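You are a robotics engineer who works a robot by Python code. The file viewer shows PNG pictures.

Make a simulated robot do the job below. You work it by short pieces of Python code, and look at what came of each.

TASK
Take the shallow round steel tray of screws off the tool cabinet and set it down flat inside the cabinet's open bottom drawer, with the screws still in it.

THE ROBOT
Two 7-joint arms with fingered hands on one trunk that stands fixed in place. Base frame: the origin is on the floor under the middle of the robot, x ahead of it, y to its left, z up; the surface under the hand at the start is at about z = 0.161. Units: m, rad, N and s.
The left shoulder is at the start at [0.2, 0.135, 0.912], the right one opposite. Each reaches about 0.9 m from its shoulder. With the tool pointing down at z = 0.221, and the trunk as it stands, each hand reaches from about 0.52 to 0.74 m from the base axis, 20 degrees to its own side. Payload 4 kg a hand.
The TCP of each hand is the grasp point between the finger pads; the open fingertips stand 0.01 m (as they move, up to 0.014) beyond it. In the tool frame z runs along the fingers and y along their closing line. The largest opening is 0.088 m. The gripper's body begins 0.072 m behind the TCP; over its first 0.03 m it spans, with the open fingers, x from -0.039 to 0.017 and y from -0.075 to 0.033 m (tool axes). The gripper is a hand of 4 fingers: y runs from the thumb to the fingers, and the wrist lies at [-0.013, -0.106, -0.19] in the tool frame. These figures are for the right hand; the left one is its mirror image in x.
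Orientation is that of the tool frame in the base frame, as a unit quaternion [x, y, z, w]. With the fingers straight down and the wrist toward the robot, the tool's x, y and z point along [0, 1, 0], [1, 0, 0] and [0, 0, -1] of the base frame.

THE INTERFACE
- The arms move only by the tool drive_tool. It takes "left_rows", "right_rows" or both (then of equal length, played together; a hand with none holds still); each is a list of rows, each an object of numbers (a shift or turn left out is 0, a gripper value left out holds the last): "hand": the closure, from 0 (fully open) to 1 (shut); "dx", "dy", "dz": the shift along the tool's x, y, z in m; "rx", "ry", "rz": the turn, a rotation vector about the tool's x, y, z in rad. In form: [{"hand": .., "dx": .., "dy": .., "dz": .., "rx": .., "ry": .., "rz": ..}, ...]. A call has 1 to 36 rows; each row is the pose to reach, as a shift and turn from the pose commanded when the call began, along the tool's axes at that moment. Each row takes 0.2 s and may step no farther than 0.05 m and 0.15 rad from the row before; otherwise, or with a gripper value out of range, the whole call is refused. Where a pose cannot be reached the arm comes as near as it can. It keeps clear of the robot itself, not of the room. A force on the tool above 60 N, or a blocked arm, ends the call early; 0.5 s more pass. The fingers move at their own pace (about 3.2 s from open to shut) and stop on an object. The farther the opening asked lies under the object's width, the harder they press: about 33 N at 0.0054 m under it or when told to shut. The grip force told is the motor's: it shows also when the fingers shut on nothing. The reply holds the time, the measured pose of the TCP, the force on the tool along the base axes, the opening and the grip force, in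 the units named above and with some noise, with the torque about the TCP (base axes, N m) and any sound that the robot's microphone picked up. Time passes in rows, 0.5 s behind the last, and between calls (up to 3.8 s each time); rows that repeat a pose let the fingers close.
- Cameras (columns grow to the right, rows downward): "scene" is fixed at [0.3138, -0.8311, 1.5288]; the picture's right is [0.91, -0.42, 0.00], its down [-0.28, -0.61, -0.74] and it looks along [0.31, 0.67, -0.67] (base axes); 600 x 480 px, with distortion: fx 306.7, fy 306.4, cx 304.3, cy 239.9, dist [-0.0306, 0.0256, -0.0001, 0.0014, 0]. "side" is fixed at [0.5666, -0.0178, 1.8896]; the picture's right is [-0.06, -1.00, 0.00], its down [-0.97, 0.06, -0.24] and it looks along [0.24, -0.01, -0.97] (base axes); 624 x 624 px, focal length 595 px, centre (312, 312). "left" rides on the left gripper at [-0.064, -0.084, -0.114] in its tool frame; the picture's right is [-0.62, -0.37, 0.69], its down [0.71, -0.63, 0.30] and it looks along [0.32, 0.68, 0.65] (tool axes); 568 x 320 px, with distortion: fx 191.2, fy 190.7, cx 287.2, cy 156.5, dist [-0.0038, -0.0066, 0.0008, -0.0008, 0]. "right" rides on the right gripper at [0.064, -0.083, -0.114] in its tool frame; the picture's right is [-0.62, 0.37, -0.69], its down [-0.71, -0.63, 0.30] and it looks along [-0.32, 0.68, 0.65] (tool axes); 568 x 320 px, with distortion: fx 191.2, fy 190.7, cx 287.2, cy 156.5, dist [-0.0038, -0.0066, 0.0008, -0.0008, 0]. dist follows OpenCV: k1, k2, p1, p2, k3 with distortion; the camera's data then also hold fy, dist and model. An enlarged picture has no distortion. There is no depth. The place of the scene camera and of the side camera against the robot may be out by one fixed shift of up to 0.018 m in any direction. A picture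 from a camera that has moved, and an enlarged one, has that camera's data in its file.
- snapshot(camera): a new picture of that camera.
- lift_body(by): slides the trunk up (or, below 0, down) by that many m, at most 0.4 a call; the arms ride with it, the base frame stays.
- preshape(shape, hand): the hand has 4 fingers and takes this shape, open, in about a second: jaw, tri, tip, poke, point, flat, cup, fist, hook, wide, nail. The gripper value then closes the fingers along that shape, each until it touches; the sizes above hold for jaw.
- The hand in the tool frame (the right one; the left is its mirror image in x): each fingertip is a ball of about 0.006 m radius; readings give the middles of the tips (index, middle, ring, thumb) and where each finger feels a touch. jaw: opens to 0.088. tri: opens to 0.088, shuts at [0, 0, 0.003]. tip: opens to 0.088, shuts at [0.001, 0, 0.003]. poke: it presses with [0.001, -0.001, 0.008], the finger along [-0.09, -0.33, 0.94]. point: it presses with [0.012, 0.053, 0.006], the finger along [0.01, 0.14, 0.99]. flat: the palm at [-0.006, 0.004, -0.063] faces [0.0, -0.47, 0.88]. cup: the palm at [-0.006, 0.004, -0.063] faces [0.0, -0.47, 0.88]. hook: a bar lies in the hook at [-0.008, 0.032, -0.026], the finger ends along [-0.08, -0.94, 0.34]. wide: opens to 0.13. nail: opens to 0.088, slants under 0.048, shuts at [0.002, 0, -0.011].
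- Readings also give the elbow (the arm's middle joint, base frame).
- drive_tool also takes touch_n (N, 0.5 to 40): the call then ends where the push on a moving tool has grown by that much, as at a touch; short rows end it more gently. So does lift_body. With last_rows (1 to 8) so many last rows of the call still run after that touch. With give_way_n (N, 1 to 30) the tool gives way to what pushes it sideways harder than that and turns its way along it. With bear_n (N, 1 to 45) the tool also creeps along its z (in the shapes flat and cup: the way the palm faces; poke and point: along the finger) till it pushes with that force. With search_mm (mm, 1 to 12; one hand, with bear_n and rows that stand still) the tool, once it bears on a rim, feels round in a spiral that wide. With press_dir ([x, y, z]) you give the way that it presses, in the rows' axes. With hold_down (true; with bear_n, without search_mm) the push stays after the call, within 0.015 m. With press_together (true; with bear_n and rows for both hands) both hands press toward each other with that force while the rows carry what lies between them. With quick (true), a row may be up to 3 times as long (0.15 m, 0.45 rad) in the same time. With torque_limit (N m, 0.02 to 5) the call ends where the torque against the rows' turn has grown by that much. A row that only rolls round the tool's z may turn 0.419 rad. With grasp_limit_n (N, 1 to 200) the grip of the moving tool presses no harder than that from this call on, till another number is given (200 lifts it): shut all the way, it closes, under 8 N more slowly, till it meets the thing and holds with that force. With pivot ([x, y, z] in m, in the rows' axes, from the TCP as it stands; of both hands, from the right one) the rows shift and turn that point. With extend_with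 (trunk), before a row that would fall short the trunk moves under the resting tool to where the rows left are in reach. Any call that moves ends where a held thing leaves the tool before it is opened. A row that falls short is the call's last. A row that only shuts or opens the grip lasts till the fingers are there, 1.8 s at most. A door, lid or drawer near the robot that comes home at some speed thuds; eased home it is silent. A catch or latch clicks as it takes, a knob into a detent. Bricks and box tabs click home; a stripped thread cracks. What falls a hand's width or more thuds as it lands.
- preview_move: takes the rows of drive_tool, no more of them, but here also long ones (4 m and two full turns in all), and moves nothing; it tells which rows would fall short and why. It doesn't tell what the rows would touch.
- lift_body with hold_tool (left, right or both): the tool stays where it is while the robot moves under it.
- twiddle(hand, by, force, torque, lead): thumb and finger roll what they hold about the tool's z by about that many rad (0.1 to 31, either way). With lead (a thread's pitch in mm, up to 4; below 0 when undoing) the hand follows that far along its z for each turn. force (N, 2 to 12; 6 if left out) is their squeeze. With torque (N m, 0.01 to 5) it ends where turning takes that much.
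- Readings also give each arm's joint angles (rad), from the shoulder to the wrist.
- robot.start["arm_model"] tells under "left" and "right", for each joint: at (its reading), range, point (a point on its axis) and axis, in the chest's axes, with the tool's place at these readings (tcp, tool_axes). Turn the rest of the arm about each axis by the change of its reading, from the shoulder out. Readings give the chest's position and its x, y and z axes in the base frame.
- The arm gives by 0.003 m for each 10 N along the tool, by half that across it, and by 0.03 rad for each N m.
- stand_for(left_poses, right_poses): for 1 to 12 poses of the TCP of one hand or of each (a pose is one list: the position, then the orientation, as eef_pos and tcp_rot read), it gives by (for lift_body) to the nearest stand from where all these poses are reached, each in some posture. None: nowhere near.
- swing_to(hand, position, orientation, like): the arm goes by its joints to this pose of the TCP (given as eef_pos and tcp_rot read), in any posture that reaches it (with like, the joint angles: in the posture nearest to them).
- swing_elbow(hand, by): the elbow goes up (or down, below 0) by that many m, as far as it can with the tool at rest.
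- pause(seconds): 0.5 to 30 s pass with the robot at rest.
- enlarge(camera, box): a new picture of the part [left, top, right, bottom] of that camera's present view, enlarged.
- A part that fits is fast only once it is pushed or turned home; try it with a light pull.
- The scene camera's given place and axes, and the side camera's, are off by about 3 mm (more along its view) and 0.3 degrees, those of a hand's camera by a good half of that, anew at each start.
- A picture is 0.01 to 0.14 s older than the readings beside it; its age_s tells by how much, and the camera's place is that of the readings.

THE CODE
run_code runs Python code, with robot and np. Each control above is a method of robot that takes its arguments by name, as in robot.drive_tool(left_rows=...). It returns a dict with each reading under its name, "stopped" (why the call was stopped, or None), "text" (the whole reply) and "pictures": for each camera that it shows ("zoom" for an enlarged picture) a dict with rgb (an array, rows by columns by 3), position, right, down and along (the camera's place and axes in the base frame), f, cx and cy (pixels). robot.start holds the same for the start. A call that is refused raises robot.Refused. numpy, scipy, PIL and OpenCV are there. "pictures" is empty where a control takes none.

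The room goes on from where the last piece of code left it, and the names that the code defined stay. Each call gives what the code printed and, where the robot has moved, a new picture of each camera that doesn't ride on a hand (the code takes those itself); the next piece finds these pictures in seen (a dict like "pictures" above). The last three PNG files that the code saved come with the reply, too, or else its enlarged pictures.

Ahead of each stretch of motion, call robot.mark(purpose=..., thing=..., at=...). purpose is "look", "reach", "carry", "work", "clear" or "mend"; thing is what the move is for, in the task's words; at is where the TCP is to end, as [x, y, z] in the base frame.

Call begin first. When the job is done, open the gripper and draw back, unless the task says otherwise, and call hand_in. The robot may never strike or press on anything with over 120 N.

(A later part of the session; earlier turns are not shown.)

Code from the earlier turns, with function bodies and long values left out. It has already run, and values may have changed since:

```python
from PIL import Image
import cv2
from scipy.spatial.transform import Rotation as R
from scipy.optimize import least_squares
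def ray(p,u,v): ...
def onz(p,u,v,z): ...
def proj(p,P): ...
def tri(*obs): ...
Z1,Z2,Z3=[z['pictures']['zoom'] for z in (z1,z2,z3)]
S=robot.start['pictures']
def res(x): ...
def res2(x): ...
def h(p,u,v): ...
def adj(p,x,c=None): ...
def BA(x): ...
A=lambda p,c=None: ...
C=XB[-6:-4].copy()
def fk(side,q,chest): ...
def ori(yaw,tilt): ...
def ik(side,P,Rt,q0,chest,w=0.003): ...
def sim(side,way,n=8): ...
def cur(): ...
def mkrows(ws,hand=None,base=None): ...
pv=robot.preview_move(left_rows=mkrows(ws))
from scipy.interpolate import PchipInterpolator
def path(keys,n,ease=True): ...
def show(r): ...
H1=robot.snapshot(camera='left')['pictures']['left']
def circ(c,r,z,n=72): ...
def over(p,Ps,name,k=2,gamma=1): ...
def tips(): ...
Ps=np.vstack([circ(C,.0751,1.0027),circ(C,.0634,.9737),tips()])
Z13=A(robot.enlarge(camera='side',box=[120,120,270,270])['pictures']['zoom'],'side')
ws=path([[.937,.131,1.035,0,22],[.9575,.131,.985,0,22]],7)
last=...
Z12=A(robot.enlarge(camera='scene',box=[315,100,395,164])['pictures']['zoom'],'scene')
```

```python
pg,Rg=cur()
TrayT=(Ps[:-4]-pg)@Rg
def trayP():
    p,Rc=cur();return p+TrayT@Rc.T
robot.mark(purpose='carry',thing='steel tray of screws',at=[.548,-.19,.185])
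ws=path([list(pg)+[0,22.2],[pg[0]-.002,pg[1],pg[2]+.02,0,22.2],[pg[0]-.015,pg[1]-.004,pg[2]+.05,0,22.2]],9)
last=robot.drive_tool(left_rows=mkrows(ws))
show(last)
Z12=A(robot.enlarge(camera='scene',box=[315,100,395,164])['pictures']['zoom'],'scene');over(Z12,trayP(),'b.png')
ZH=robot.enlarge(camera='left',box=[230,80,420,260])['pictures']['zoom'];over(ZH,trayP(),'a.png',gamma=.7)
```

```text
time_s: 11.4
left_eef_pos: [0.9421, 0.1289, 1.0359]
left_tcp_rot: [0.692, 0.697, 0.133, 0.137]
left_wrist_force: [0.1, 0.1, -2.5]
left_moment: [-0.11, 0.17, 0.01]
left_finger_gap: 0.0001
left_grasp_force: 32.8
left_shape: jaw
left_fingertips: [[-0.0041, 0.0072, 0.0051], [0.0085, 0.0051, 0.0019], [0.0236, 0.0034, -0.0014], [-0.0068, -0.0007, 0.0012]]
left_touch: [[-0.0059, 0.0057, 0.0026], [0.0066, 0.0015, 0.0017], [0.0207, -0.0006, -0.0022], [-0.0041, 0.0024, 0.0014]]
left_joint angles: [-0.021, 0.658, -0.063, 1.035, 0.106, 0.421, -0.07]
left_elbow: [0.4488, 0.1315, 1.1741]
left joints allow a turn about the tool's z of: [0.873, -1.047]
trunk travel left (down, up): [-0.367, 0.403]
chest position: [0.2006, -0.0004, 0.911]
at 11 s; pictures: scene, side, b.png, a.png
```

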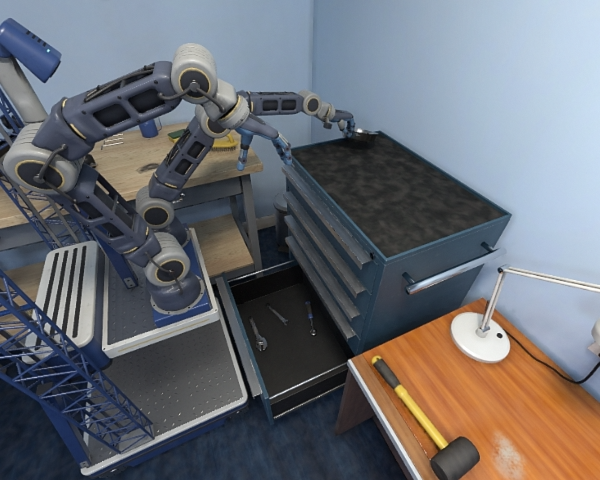

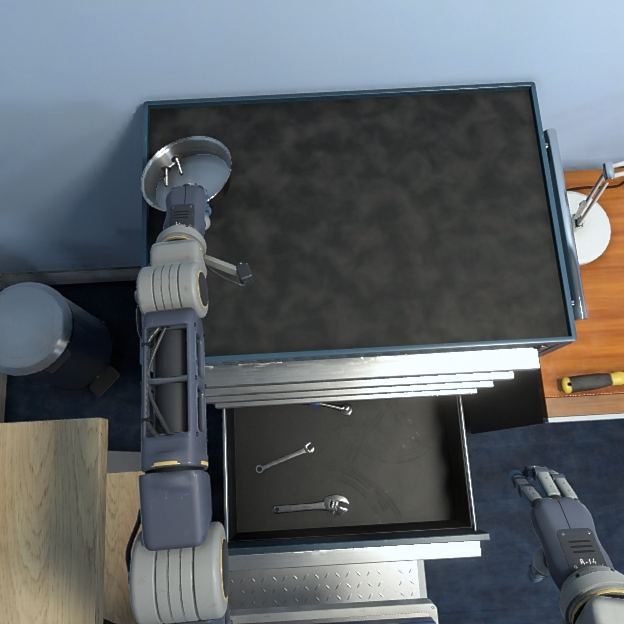

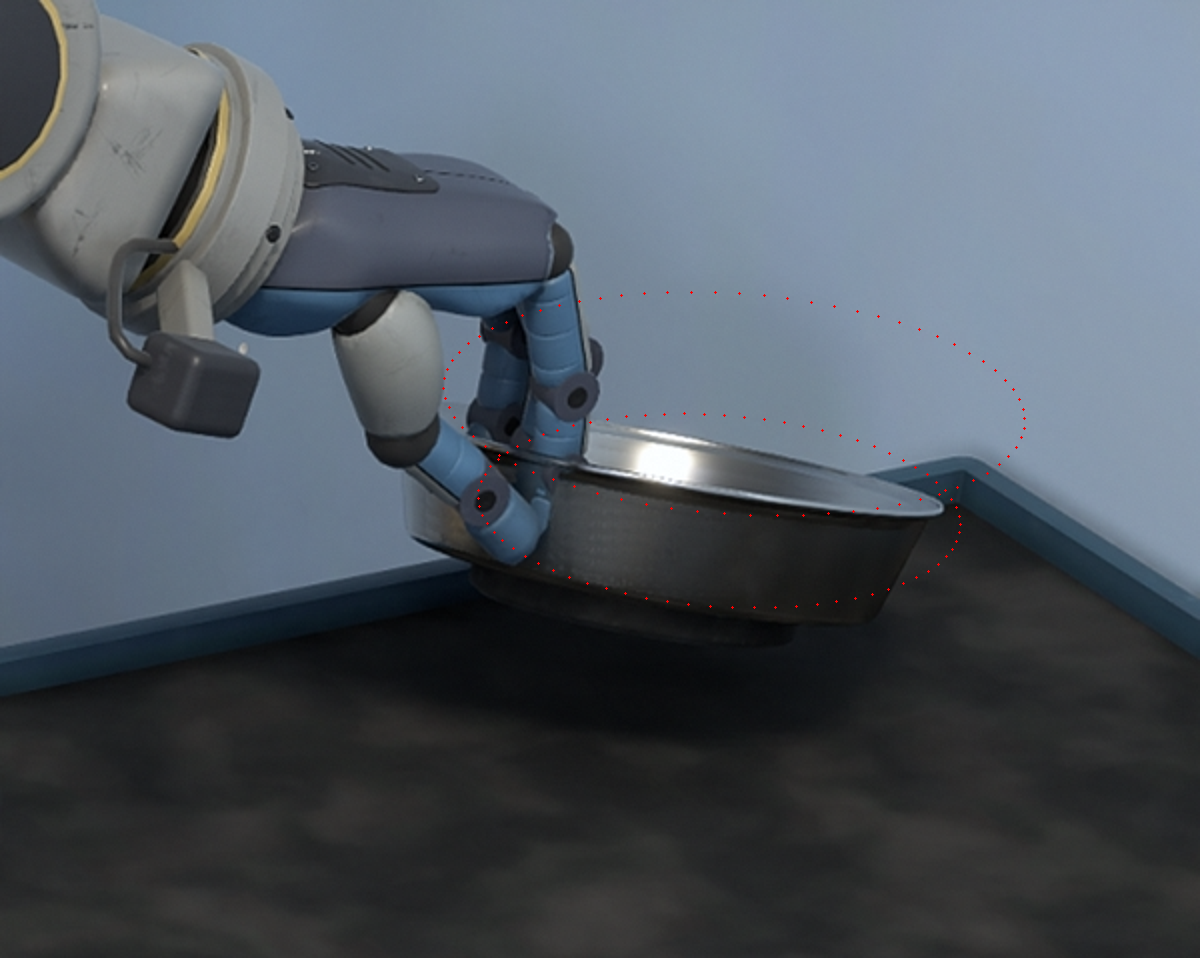

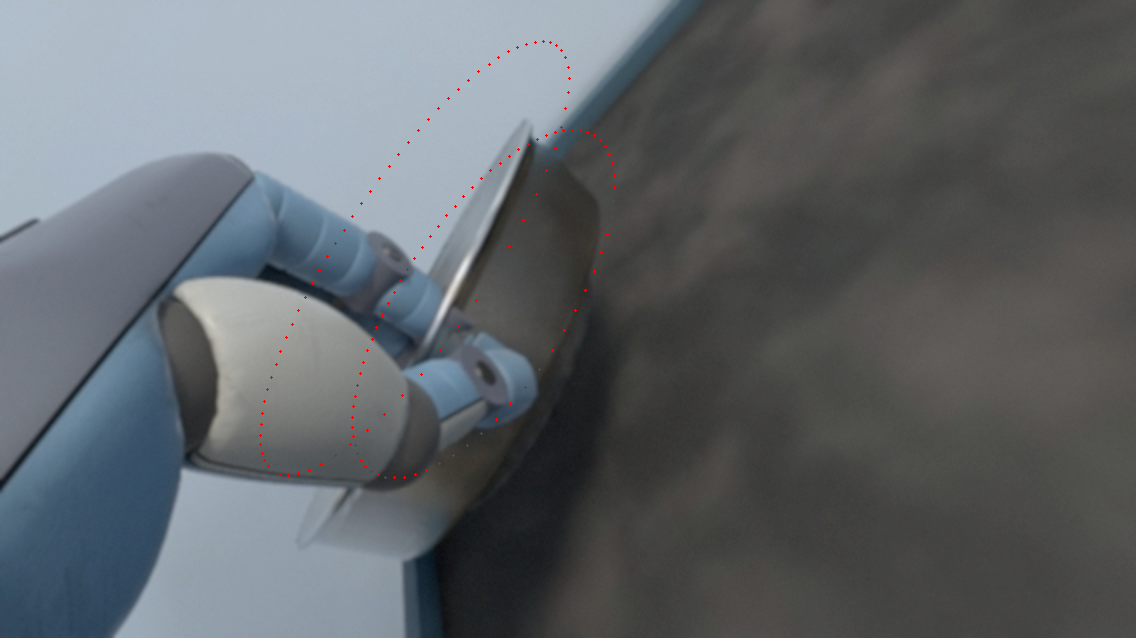

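```python
Z13=A(robot.enlarge(camera='side',box=[120,110,260,250])['pictures']['zoom'],'side');over(Z13,None,'c.png')
over(Z12,None,'b.png',gamma=.5)
```

```text
at 11 s; pictures: c.png, b.png
```

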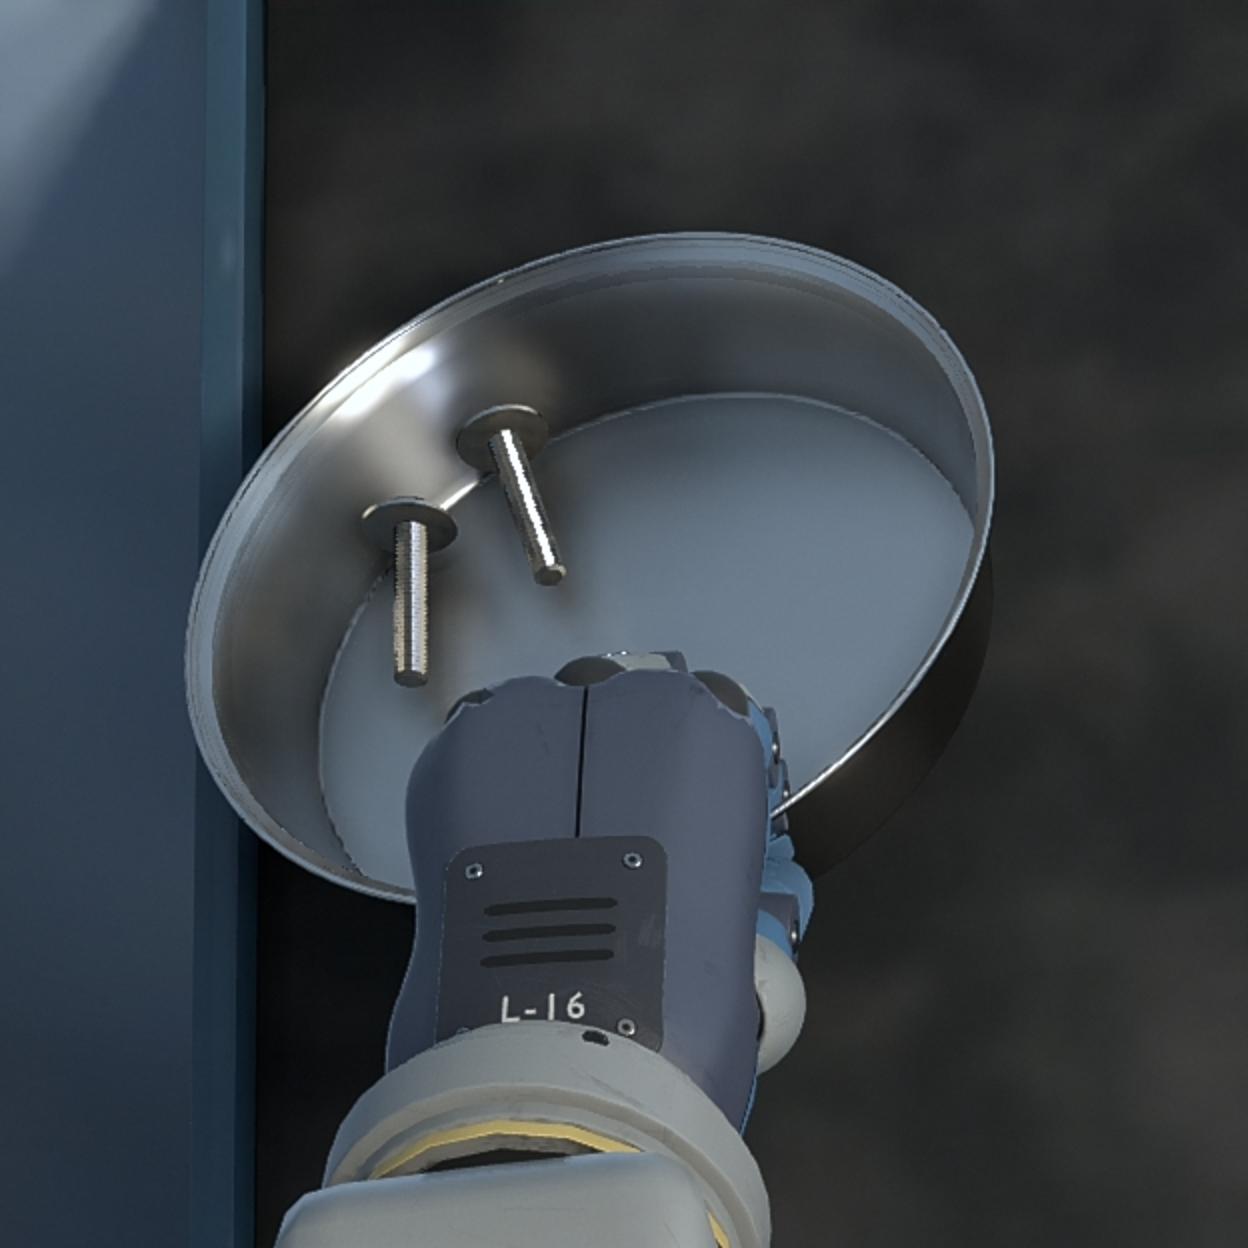

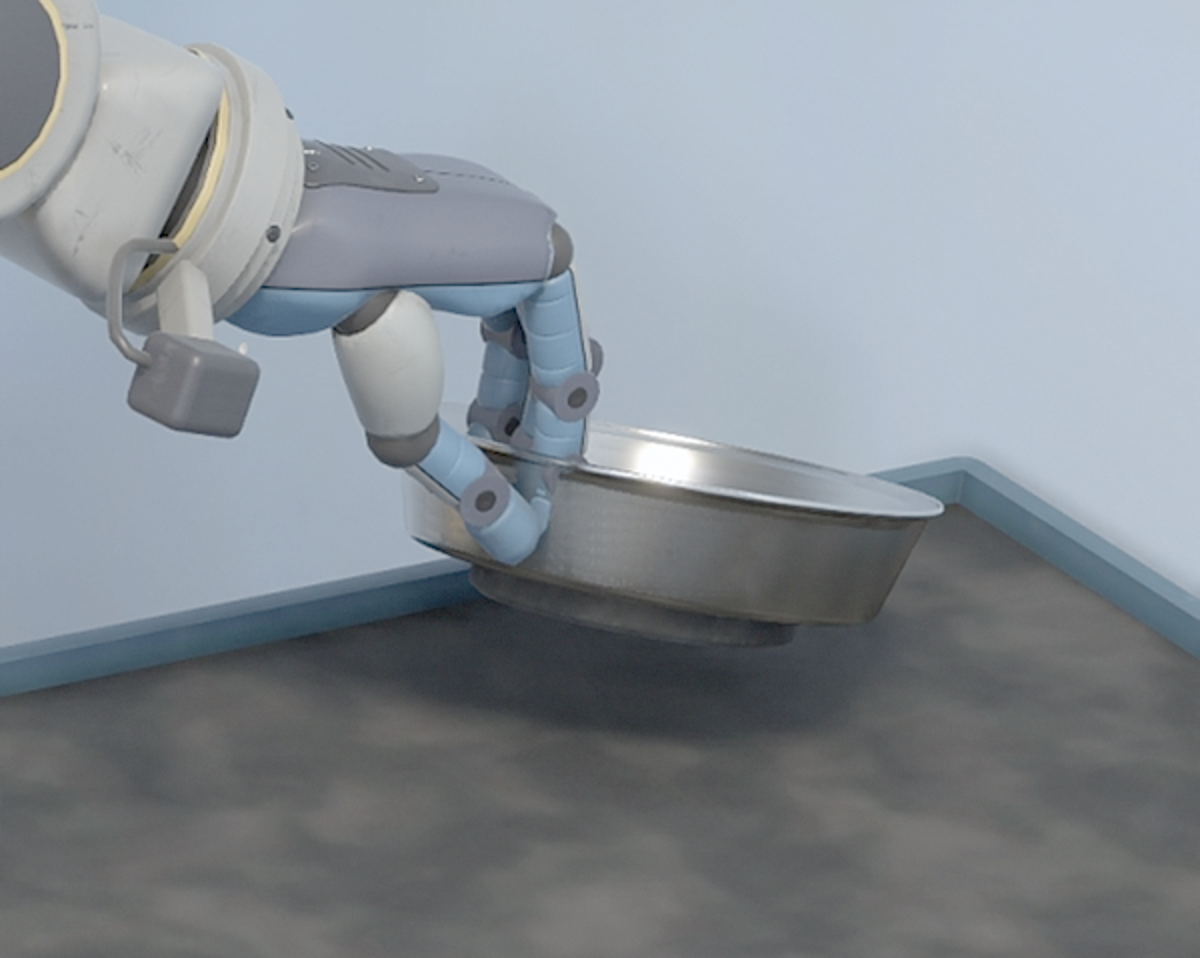

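```python
def trayPts(x,r,dz,n=720):
    return x[:3]+R.from_rotvec([x[3],x[4],0]).apply(circ([0,0],r,dz,n))
def fitTray(obs,x0):
    def r(x):
        out=[]
        for p,pts,rr,dz in obs:
            uv=proj(p,trayPts(x,rr,dz,360))*2
            a=uv;b=np.roll(uv,-1,0);ab=b-a
            for q in pts:
                t=np.clip(((q-a)*ab).sum(1)/(ab*ab).sum(1),0,1)
                out.append(np.min(np.linalg.norm(a+ab*t[:,None]-q,axis=1)))
        return np.array(out)
    f=least_squares(r,x0,x_scale=[.01,.01,.01,.1,.1],loss='soft_l1',f_scale=2)
    return f.x,f.fun
obs=[(Z13,[(185,660),(210,550),(270,445),(370,350),(500,276),(700,232),(850,260),(950,340),(994,470),(975,585),(900,705),(800,800),(400,902),(280,852),(205,760)],.0751,0),
(Z13,[(320,740),(350,620),(620,410),(750,393),(880,425),(960,500)],.0634,-.029),
(Z12,[(943,509),(880,476),(760,447),(620,424),(850,515),(700,492),(590,467)],.0751,0),
(ZH,[(527,119),(297,545),(430,272),(480,186)],.0751,0)]
xt,rs=fitTray(obs,np.array([1.01,.155,1.03,-.15,.3]));print(xt,rs.round(1))
n=R.from_rotvec([xt[3],xt[4],0]).apply([0,0,1]);print('normal',n,np.degrees(np.arccos(n[2])),np.degrees(np.arctan2(n[1],n[0])))
print('lowest',trayPts(xt,.064,-.0307)[:,2].min(),trayPts(xt,.045,-.04)[:,2].min())
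p,Rc=cur();Rt=R.from_rotvec([xt[3],xt[4],0]).as_matrix()
for t in list(last['left_touch'])+list(last['left_fingertips']):
    l=Rt.T@(p+Rc@t-xt[:3]);print(np.hypot(*l[:2]).round(4),l[2].round(4),np.degrees(np.arctan2(-l[1],-l[0])).round(1))
print('in tool',Rc.T@(xt[:3]-p),Rc.T@n)
```

```text
[ 1.00610578  0.15195742  1.03088975 -0.19506508  0.25067098] [0.2 1.6 0.3 1.1 1.4 0.2 0.8 1.5 1.5 0.4 2.4 0.4 0.1 0.1 0.6 1.8 2.3 0.4 0.9 0.6 0.2 0.2 1.8 2.6 0.4 7.  4.  1.1 1.9 0.3 0.4 0. ]
normal [0.24647731 0.19180168 0.9499795 ] 18.198633645678672 37.88904650932071
lowest 0.9817374321991398 0.9788365447438419
0.0629 -0.0152 26.3
0.0626 -0.0147 14.2
0.0651 -0.0102 1.8
0.0652 -0.0159 23.5
0.0596 -0.016 25.7
0.0593 -0.0124 13.5
0.0614 -0.008 -0.6
0.0685 -0.018 24.5
in tool [0.02271607 0.05765149 0.02852672] [ 0.18379673  0.58591007 -0.78925797]
at 11 s; pictures: none, as the robot has not moved
```

```python
p1,R1=cur();rv1=np.array([xt[3],xt[4],0])
TrayT=(np.vstack([trayPts(xt,.0751,0,72),trayPts(xt,.064,-.0307,72)])-p1)@R1
cT=R1.T@(xt[:3]-p1);nT=R1.T@n
def ori(yaw,lev):
    return R.from_euler('z',yaw,degrees=True).as_matrix()@R.from_rotvec(-rv1*lev/18.2).as_matrix()@R1
ax=ori(0,18.2)@np.array([0,.6026,.798]);az0=np.degrees(np.arctan2(ax[1],ax[0]));print(az0)
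def inplane(x,y): return np.degrees(np.arctan2(y-.135+.01,x-.2))-az0
def sim2(ws,dz=0,q=None,every=3):
    q=np.array(last['left_joint angles']) if q is None else q
    for i,w in enumerate(ws):
        ch=np.array(last['chest position'])+[0,0,dz];Rt=ori(w[3],w[4])
        q,e=ik('left',w[:3],Rt,q,ch)
        if i%every==every-1 or i==len(ws)-1:
            _,_,pts,_=fk('left',q,ch)
            print(w.round(2),'%.4f'%e,q.round(2),'elb',pts[3].round(2),'fa',pts[4].round(2),'wr',pts[5].round(2),'cam',(w[:3]+Rt@[-.064,-.084,-.114]).round(2),'tray',(w[:3]+Rt@cT).round(2))
    return q
wsA=path([list(p1)+[0,0],[.90,.11,1.03,inplane(.9,.11),13],[.80,.06,1.025,inplane(.8,.06),18.2]],13)
q=sim2(wsA)
wsB=path([wsA[-1],[.62,-.045,1.025,inplane(.62,-.045),18.2],[.52,-.125,1.015,inplane(.52,-.125),18.2],[.50,-.17,.95,inplane(.5,-.17),18.2],[.51,-.21,.8,inplane(.51,-.21),18.2],[.515,-.2,.62,-68,18.2],[.535,-.19,.5,-83,18.2],[.545,-.19,.42,-85,18.2]],36)
q=sim2(wsB,q=q)
print(robot.preview_move(left_rows=mkrows(np.vstack([wsA[::2],wsB[1::2]])))['text'])
```

```text
4.73216142191645
[ 0.93  0.12  1.03 -2.7   6.32] 0.0000 [-0.01  0.58 -0.02  1.23  0.08  0.22 -0.14] elb [0.43 0.13 1.19] fa [0.53 0.13 1.21] wr [0.75 0.13 1.15] cam [0.8  0.06 1.09] tray [0.99 0.14 1.04]
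[ 0.88  0.1   1.03 -7.23 14.52] 0.0000 [ 0.03  0.43  0.08  1.55  0.02 -0.08 -0.21] elb [0.38 0.14 1.22] fa [0.49 0.13 1.22] wr [0.69 0.12 1.13] cam [0.74 0.05 1.07] tray [0.95 0.12 1.04]
[  0.83   0.08   1.03 -10.24  17.61] 0.0000 [ 0.02  0.31  0.11  1.79 -0.   -0.23 -0.22] elb [0.34 0.13 1.24] fa [0.45 0.12 1.23] wr [0.64 0.1  1.12] cam [0.69 0.03 1.06] tray [0.9  0.09 1.04]
[  0.8    0.06   1.03 -10.91  18.2 ] 0.0000 [-0.04  0.23  0.08  1.9   0.06 -0.28 -0.27] elb [0.32 0.13 1.25] fa [0.42 0.11 1.23] wr [0.61 0.09 1.12] cam [0.66 0.01 1.05] tray [0.87 0.07 1.04]
[  0.8    0.06   1.02 -10.92  18.2 ] 0.0000 [-0.05  0.23  0.08  1.91  0.07 -0.28 -0.28] elb [0.32 0.13 1.25] fa [0.42 0.11 1.23] wr [0.6  0.09 1.12] cam [0.66 0.01 1.05] tray [0.87 0.07 1.04]
[  0.78   0.05   1.02 -11.75  18.2 ] 0.0000 [-0.05  0.19  0.09  1.96  0.07 -0.3  -0.27] elb [0.3  0.13 1.26] fa [0.41 0.11 1.23] wr [0.59 0.08 1.12] cam [0.64 0.01 1.05] tray [0.85 0.06 1.04]
[  0.74   0.03   1.02 -14.68  18.2 ] 0.0000 [-0.07  0.09  0.12  2.08  0.05 -0.33 -0.25] elb [0.27 0.13 1.27] fa [0.37 0.11 1.24] wr [0.55 0.07 1.12] cam [ 0.59 -0.01  1.05] tray [0.81 0.04 1.04]
[  0.68  -0.01   1.02 -20.58  18.2 ] 0.0000 [-0.11 -0.05  0.16  2.25 -0.02 -0.35 -0.17] elb [0.22 0.13 1.27] fa [0.32 0.1  1.24] wr [0.49 0.05 1.12] cam [ 0.53 -0.03  1.05] tray [ 0.74 -0.01  1.04]
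[  0.59  -0.06   1.02 -30.21  18.2 ] 0.0000 [-0.24 -0.21  0.19  2.41 -0.1  -0.35 -0.07] elb [0.16 0.14 1.27] fa [0.25 0.1  1.24] wr [0.42 0.03 1.11] cam [ 0.44 -0.06  1.05] tray [ 0.66 -0.08  1.04]
[  0.51  -0.13   1.01 -44.19  18.2 ] 0.0000 [-0.41 -0.27  0.24  2.5  -0.18 -0.4   0.02] elb [0.14 0.15 1.27] fa [0.22 0.09 1.23] wr [ 0.37 -0.    1.1 ] cam [ 0.37 -0.09  1.04] tray [ 0.57 -0.16  1.03]
[  0.5   -0.19   0.9  -50.42  18.2 ] 0.0084 [-0.47  0.14  0.36  2.57  0.06 -0.84 -0.27] elb [0.27 0.08 1.26] fa [0.32 0.02 1.19] wr [ 0.37 -0.05  0.99] cam [ 0.36 -0.14  0.92] tray [ 0.56 -0.23  0.91]
[  0.51  -0.21   0.77 -53.31  18.2 ] 0.0000 [-0.53  0.66  0.3   2.55 -0.03 -1.32 -0.38] elb [0.41 0.   1.18] fa [ 0.42 -0.04  1.07] wr [ 0.38 -0.06  0.86] cam [ 0.37 -0.15  0.8 ] tray [ 0.57 -0.25  0.79]
[  0.51  -0.2    0.66 -64.15  18.2 ] 0.0000 [-0.49  1.05  0.15  2.39 -0.41 -1.5  -0.44] elb [ 0.49 -0.03  1.06] fa [ 0.49 -0.04  0.95] wr [ 0.42 -0.03  0.75] cam [ 0.39 -0.12  0.68] tray [ 0.56 -0.25  0.67]
[  0.52  -0.19   0.56 -76.6   18.2 ] 0.0000 [-0.47  1.32  0.01  2.12 -0.75 -1.5  -0.4 ] elb [ 0.52 -0.03  0.97] fa [ 0.52 -0.03  0.86] wr [ 0.47 -0.    0.65] cam [ 0.42 -0.08  0.59] tray [ 0.56 -0.25  0.57]
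[  0.54  -0.19   0.49 -83.56  18.2 ] 0.0000 [-0.46  1.51 -0.06  1.84 -0.9  -1.46 -0.33] elb [ 0.52 -0.02  0.9 ] fa [ 0.54 -0.03  0.79] wr [0.51 0.01 0.58] cam [ 0.45 -0.07  0.51] tray [ 0.57 -0.25  0.5 ]
[  0.54  -0.19   0.44 -84.88  18.2 ] 0.0000 [-0.46  1.65 -0.07  1.66 -0.92 -1.44 -0.29] elb [ 0.52 -0.02  0.85] fa [ 0.54 -0.02  0.74] wr [0.52 0.01 0.53] cam [ 0.46 -0.06  0.47] tray [ 0.57 -0.25  0.45]
[  0.55  -0.19   0.42 -85.    18.2 ] 0.0000 [-0.45  1.69 -0.07  1.6  -0.93 -1.43 -0.27] elb [ 0.52 -0.02  0.83] fa [ 0.54 -0.02  0.72] wr [0.52 0.01 0.51] cam [ 0.46 -0.06  0.45] tray [ 0.57 -0.25  0.44]
left hand would fall short: row 16, 17, 18, 19, 20, 21, 22, 23, 24, 25 (row 16: joint 4 at its end (1 is at the shoulder); short by 0.076 m and 0.035 rad; another posture of the arm reaches the last pose; with extend_with the robot looks for a place from which the rows are in reach)
left fingertips at the last pose, as now bent (base frame): [[0.543, -0.198, 0.419], [0.554, -0.194, 0.421], [0.568, -0.188, 0.426], [0.54, -0.19, 0.416]]
at 11 s; pictures: scene, side
```

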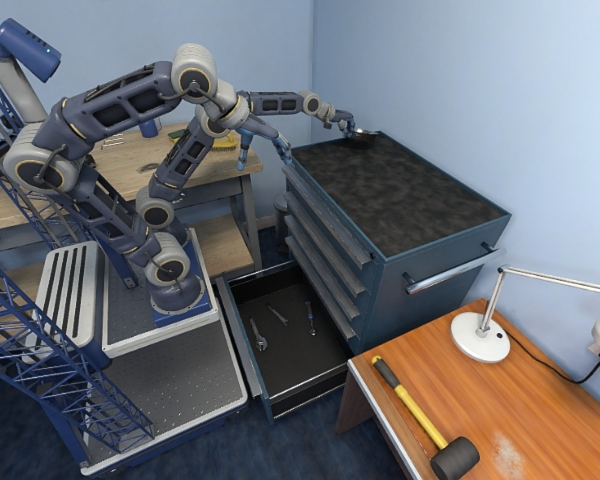

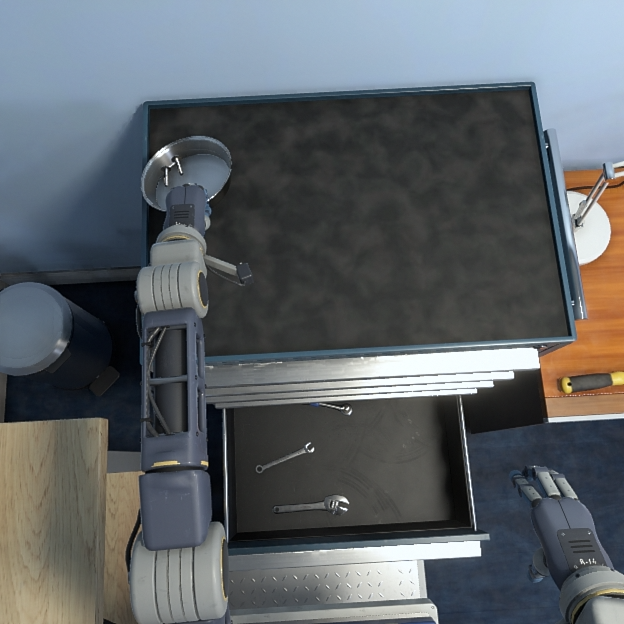

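```python
last=robot.drive_tool(left_rows=mkrows(wsA))
show(last)
def boxat(cam,P,hw,asp):
    u,v=proj(A(S[cam]),P)[0];return [int(u-hw),int(v-hw*asp),int(u+hw),int(v+hw*asp)]
def look(ov=True):
    global Z12,Z13,ZH
    p,Rc=cur();c=p+Rc@cT;P=trayP() if ov else None
    ZH=robot.enlarge(camera='left',box=[230,80,420,260])['pictures']['zoom'];over(ZH,P,'a.png',gamma=.7)
    Z12=A(robot.enlarge(camera='scene',box=boxat('scene',c,42,.8))['pictures']['zoom'],'scene');over(Z12,P,'b.png',gamma=.7)
    Z13=A(robot.enlarge(camera='side',box=boxat('side',c,70,1))['pictures']['zoom'],'side');over(Z13,P,'c.png',gamma=.8)
look()
```

```text
time_s: 14.3
left_eef_pos: [0.798, 0.0585, 1.0235]
left_tcp_rot: [0.739, 0.591, 0.27, 0.18]
left_wrist_force: [0.1, 0.4, -2.1]
left_moment: [0.02, 0.22, 0.01]
left_finger_gap: 0.0001
left_grasp_force: 32.6
left_shape: jaw
left_fingertips: [[-0.0055, 0.0072, 0.0028], [0.0087, 0.0064, 0.0034], [0.0236, 0.0073, -0.0004], [-0.0007, -0.0025, 0.0009]]
left_touch: [[-0.0061, 0.0046, 0.0033], [0.0088, 0.0032, 0.0018], [0.0231, 0.0035, -0.001], [-0.0004, 0.0012, 0.0022]]
left_joint angles: [-0.045, 0.222, 0.086, 1.916, 0.094, -0.288, -0.297]
left_elbow: [0.3134, 0.1243, 1.2542]
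left joints allow a turn about the tool's z of: [0.0, -5.934]
trunk travel left (down, up): [-0.367, 0.403]
chest position: [0.2004, -0.0004, 0.911]
at 14 s; pictures: scene, side, a.png, b.png, c.png
```

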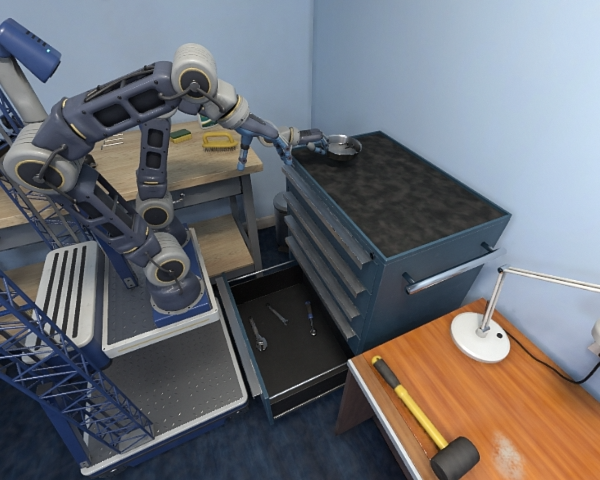

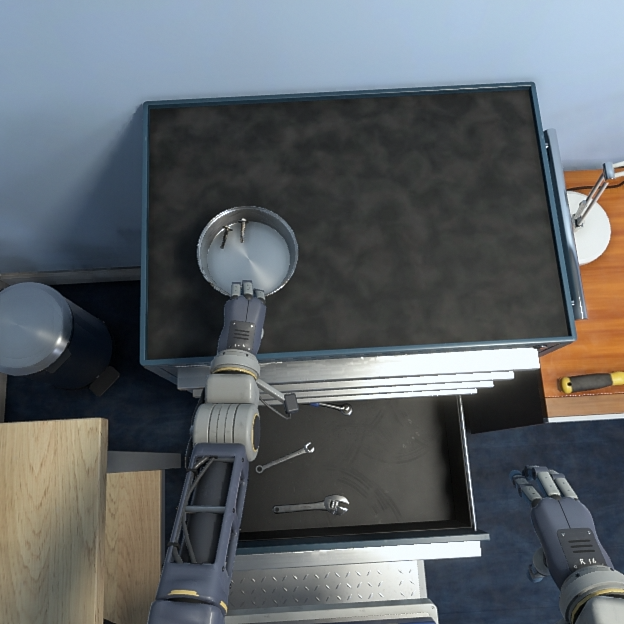

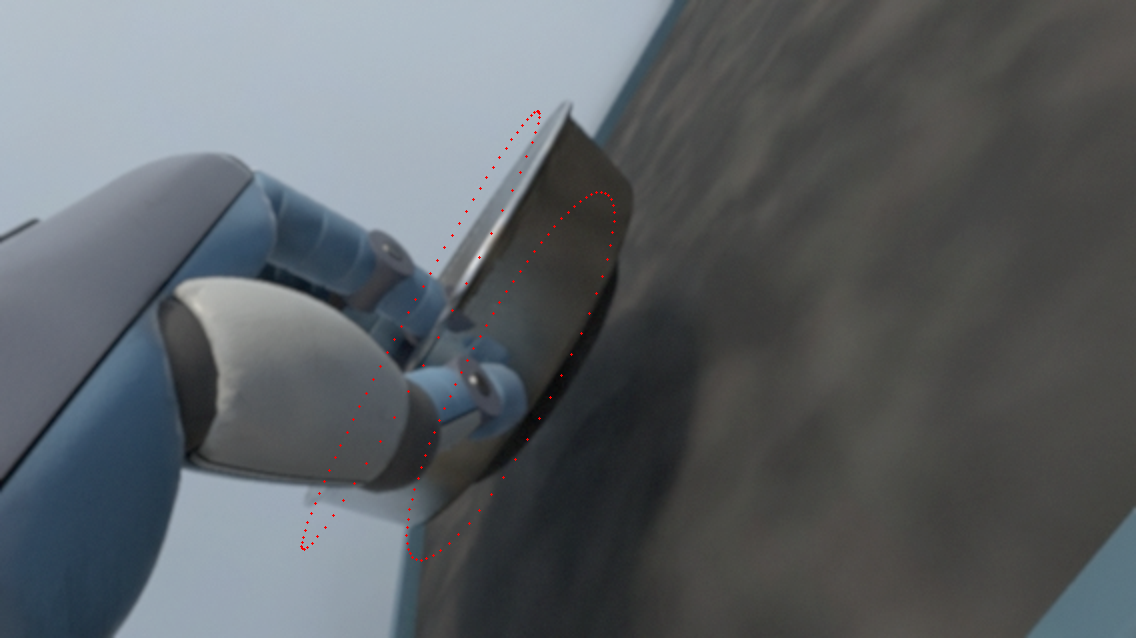

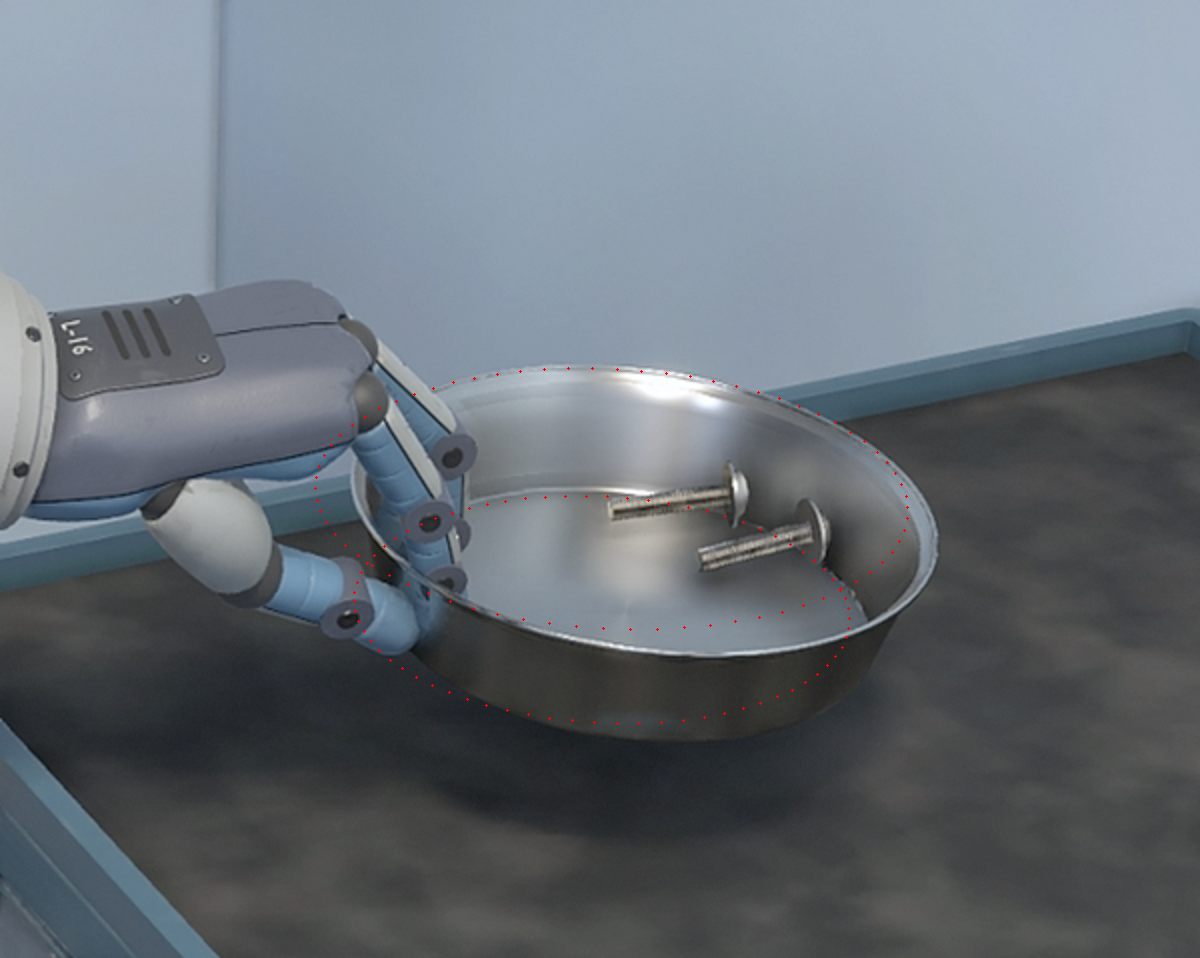

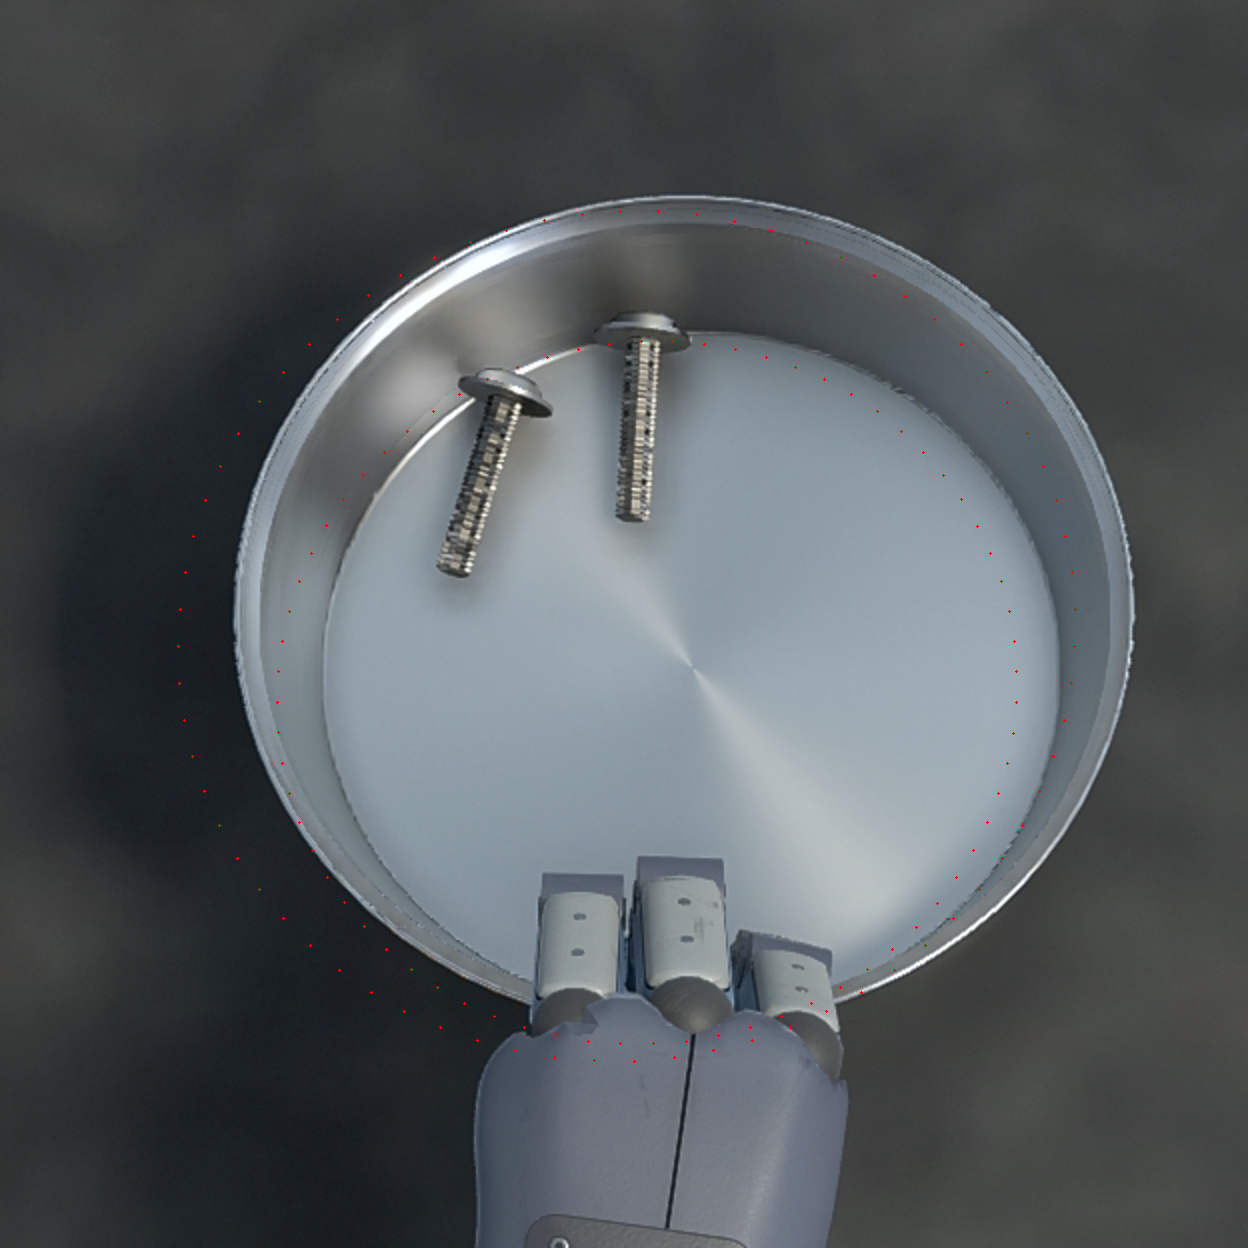

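```python
obs=[(Z13,[(234,620),(262,470),(350,326),(500,231),(690,195),(860,231),(1000,316),(1100,455),(1134,610),(1100,775),(1000,912),(860,997),(520,1002),(380,924),(275,785)],.0751,0),
(Z13,[(326,670),(350,545),(420,435),(560,355),(720,332),(880,380),(1010,505),(1058,680),(1010,850),(400,880)],.0634,-.029),
(Z12,[(938,540),(900,466),(780,396),(590,365),(450,383),(351,480),(390,562),(520,628),(700,657),(850,637),(915,597)],.0751,0),
(ZH,[(569,102),(305,503),(445,270),(500,186)],.0751,0)]
xt,rs=fitTray(obs,np.array([.865,.06,1.035,0.05,.05]));print(xt,rs.round(1))
n=R.from_rotvec([xt[3],xt[4],0]).apply([0,0,1]);print('normal',n,np.degrees(np.arccos(n[2])),np.degrees(np.arctan2(n[1],n[0])))
print('lowest',trayPts(xt,.064,-.0307)[:,2].min(),trayPts(xt,.045,-.04)[:,2].min())
p,Rc=cur();Rt=R.from_rotvec([xt[3],xt[4],0]).as_matrix()
for t in list(last['left_touch'])+list(last['left_fingertips']):
    l=Rt.T@(p+Rc@t-xt[:3]);print(np.hypot(*l[:2]).round(4),l[2].round(4),np.degrees(np.arctan2(-l[1],-l[0])).round(1))
print('in tool',Rc.T@(xt[:3]-p),Rc.T@n)
```

```text
[0.86736028 0.05814145 1.0388343  0.07643398 0.03867313] [0.1 0.7 5.3 1.3 0.8 2.  0.3 0.8 0.4 0.7 0.9 0.5 0.2 2.  1.3 4.5 1.4 3.7 2.3 0.6 0.7 1.3 0.6 3.6 3.3 0.  2.5 3.7 0.6 0.2 3.5 1.3 2.3 2.9 0.2 0.3 1.4 2.4 6.5 4.9]
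normal [ 0.03862585 -0.07634054  0.99633336] 4.907999343241881 -63.162062462835515
lowest 1.0027713022639817 0.9951309600156066
0.0645 -0.0183 6.9
0.0642 -0.0163 -6.3
0.0667 -0.0123 -18.4
0.0665 -0.019 1.3
0.0628 -0.0162 7.0
0.0607 -0.0155 -6.0
0.0635 -0.0103 -19.2
0.0701 -0.0203 0.9
in tool [0.01334316 0.06285854 0.03028005] [ 0.1174696   0.63069544 -0.7670881 ]
at 14 s; pictures: none, as the robot has not moved
```

```python
p1,R1=cur();rv1=np.array([xt[3],xt[4],0])
TrayT=(np.vstack([trayPts(xt,.0751,0,72),trayPts(xt,.064,-.0307,72)])-p1)@R1
cT=R1.T@(xt[:3]-p1);nT=R1.T@n
def ori(yaw,lev):
    return R.from_euler('z',yaw,degrees=True).as_matrix()@R.from_rotvec(-rv1*lev/4.9).as_matrix()@R1
wsB=path([list(p1)+[0,0],[.66,-.04,1.025,-20,4],[.56,-.125,1.015,-42,4],[.535,-.175,.94,-56,4],[.535,-.205,.8,-66,4],[.535,-.2,.62,-72,4],[.54,-.19,.46,-75,4]],36)
q=sim2(wsB)
print(np.linalg.norm(np.diff(wsB[:,:3],axis=0),axis=1).max())
for w in wsB[10:22]:
    P=w[:3]+TrayT@ori(w[3],w[4]).T;print(P[:,0].max().round(3),(P[:,2].min()-.01).round(3),end=' | ')
print()
print(robot.preview_move(left_rows=mkrows(wsB))['text'])
q2=sim2(path([[.54,-.19,.26,-75,4],[.54,-.19,.185,-75,4]],3),dz=-.2,q=q)
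```

```text
[ 0.79  0.05  1.02 -1.38  0.53] 0.0000 [-0.03  0.2   0.11  1.96  0.06 -0.31 -0.26] elb [0.31 0.13 1.26] fa [0.41 0.11 1.23] wr [0.59 0.08 1.11] cam [0.64 0.01 1.05] tray [0.85 0.05 1.04]
[ 0.75  0.03  1.02 -5.84  1.99] 0.0000 [ 0.02  0.12  0.19  2.07 -0.09 -0.35 -0.11] elb [0.28 0.13 1.26] fa [0.38 0.11 1.24] wr [0.56 0.08 1.11] cam [ 0.6  -0.01  1.05] tray [0.82 0.02 1.04]
[  0.69  -0.01   1.02 -14.09   3.64] 0.0000 [ 0.03  0.01  0.25  2.21 -0.35 -0.42  0.14] elb [0.24 0.13 1.27] fa [0.34 0.1  1.24] wr [0.51 0.07 1.11] cam [ 0.54 -0.02  1.05] tray [ 0.76 -0.03  1.04]
[  0.62  -0.07   1.02 -26.95   4.  ] 0.0000 [-0.05 -0.11  0.25  2.34 -0.64 -0.51  0.4 ] elb [0.2  0.13 1.27] fa [0.29 0.1  1.24] wr [0.46 0.05 1.11] cam [ 0.47 -0.04  1.05] tray [ 0.68 -0.1   1.04]
[  0.55  -0.13   1.01 -44.4    4.  ] 0.0000 [-0.14 -0.13  0.27  2.41 -0.88 -0.65  0.54] elb [0.19 0.13 1.27] fa [0.28 0.09 1.23] wr [0.43 0.03 1.09] cam [ 0.42 -0.07  1.04] tray [ 0.6  -0.18  1.03]
[  0.54  -0.19   0.91 -58.96   4.  ] 0.0000 [-0.2   0.21  0.3   2.45 -0.82 -0.92  0.18] elb [0.31 0.1  1.26] fa [0.38 0.06 1.18] wr [0.46 0.   0.99] cam [ 0.42 -0.08  0.94] tray [ 0.57 -0.24  0.93]
[  0.54  -0.2    0.8  -66.21   4.  ] 0.0000 [-0.24  0.62  0.26  2.39 -0.84 -1.12 -0.12] elb [0.43 0.07 1.18] fa [0.47 0.03 1.09] wr [ 0.48 -0.01  0.88] cam [ 0.43 -0.09  0.82] tray [ 0.56 -0.27  0.81]
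[  0.54  -0.2    0.69 -70.22   4.  ] 0.0000 [-0.26  0.97  0.19  2.26 -0.93 -1.24 -0.29] elb [0.5  0.05 1.09] fa [0.53 0.02 0.98] wr [ 0.5  -0.    0.77] cam [ 0.44 -0.08  0.71] tray [ 0.56 -0.27  0.7 ]
[  0.54  -0.2    0.59 -72.63   4.  ] 0.0000 [-0.26  1.24  0.15  2.08 -1.   -1.3  -0.36] elb [0.54 0.04 0.99] fa [0.55 0.02 0.89] wr [0.51 0.   0.68] cam [ 0.45 -0.07  0.62] tray [ 0.56 -0.26  0.61]
[  0.54  -0.19   0.52 -74.09   4.  ] 0.0000 [-0.27  1.44  0.12  1.89 -1.06 -1.31 -0.36] elb [0.55 0.03 0.92] fa [0.56 0.02 0.82] wr [0.51 0.01 0.6 ] cam [ 0.45 -0.07  0.55] tray [ 0.56 -0.26  0.54]
[  0.54  -0.19   0.48 -74.8    4.  ] 0.0000 [-0.27  1.56  0.1   1.75 -1.09 -1.31 -0.34] elb [0.55 0.03 0.88] fa [0.56 0.02 0.77] wr [0.52 0.01 0.56] cam [ 0.46 -0.06  0.5 ] tray [ 0.56 -0.26  0.49]
[  0.54  -0.19   0.46 -75.     4.  ] 0.0000 [-0.27  1.61  0.09  1.7  -1.1  -1.31 -0.33] elb [0.54 0.03 0.86] fa [0.56 0.02 0.76] wr [0.52 0.01 0.54] cam [ 0.46 -0.06  0.49] tray [ 0.56 -0.26  0.48]
0.0414805641107207
0.789 1.001 | 0.759 1.0 | 0.727 0.997 | 0.699 0.994 | 0.679 0.986 | 0.661 0.958 | 0.65 0.921 | 0.646 0.886 | 0.643 0.848 | 0.641 0.809 | 0.638 0.771 | 0.637 0.734 | 
every row is in reach
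left fingertips at the last pose, as now bent (base frame): [[0.538, -0.197, 0.462], [0.552, -0.194, 0.463], [0.565, -0.192, 0.468], [0.542, -0.188, 0.458]]
[  0.54  -0.19   0.18 -75.     4.  ] 0.0000 [-0.29  1.82  0.08  1.43 -1.12 -1.3  -0.27] elb [0.53 0.04 0.59] fa [0.55 0.02 0.48] wr [0.52 0.01 0.27] cam [ 0.46 -0.06  0.21] tray [ 0.56 -0.26  0.2 ]
at 14 s; pictures: scene, side
```

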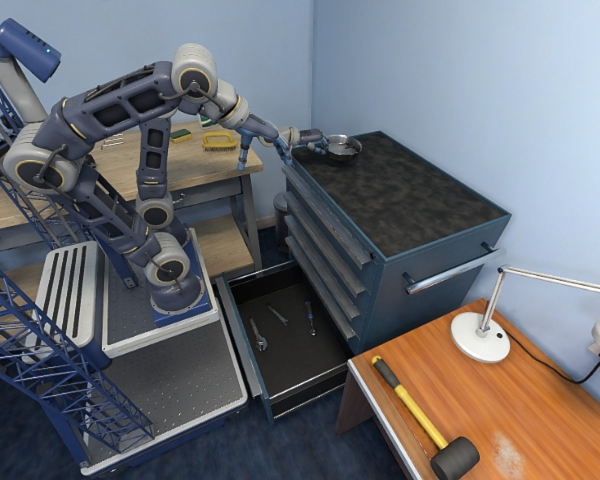

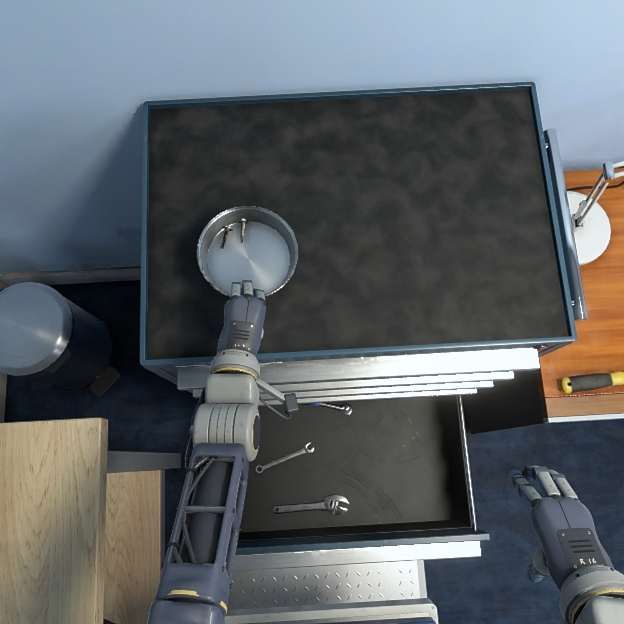

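```python
robot.mark(purpose='carry',thing='steel tray of screws',at=[.54,-.19,.187])
last=robot.drive_tool(left_rows=mkrows(wsB))
show(last)
look()
```

```text
time_s: 21.7
left_eef_pos: [0.5409, -0.188, 0.4603]
left_tcp_rot: [0.941, 0.025, 0.078, 0.329]
left_wrist_force: [0.1, 0.3, -3.0]
left_moment: [0.19, -0.02, 0.0]
left_finger_gap: 0.0001
left_grasp_force: 33.0
left_shape: jaw
left_fingertips: [[-0.0053, 0.0005, 0.0011], [0.0103, 0.0066, 0.0035], [0.0229, 0.0151, 0.0014], [0.015, 0.002, -0.0028]]
left_touch: [[-0.0048, 0.007, -0.0154], [0.0114, 0.0047, 0.0019], [0.0237, 0.0153, -0.0018], [0.0146, 0.0044, -0.0023]]
left_joint angles: [-0.218, 1.609, 0.14, 1.703, -1.152, -1.262, -0.356]
left_elbow: [0.5503, 0.054, 0.8628]
left joints allow a turn about the tool's z of: [2.967, -5.76]
trunk travel left (down, up): [-0.367, 0.403]
chest position: [0.2005, -0.0005, 0.911]
at 22 s; pictures: scene, side, a.png, b.png, c.png
```

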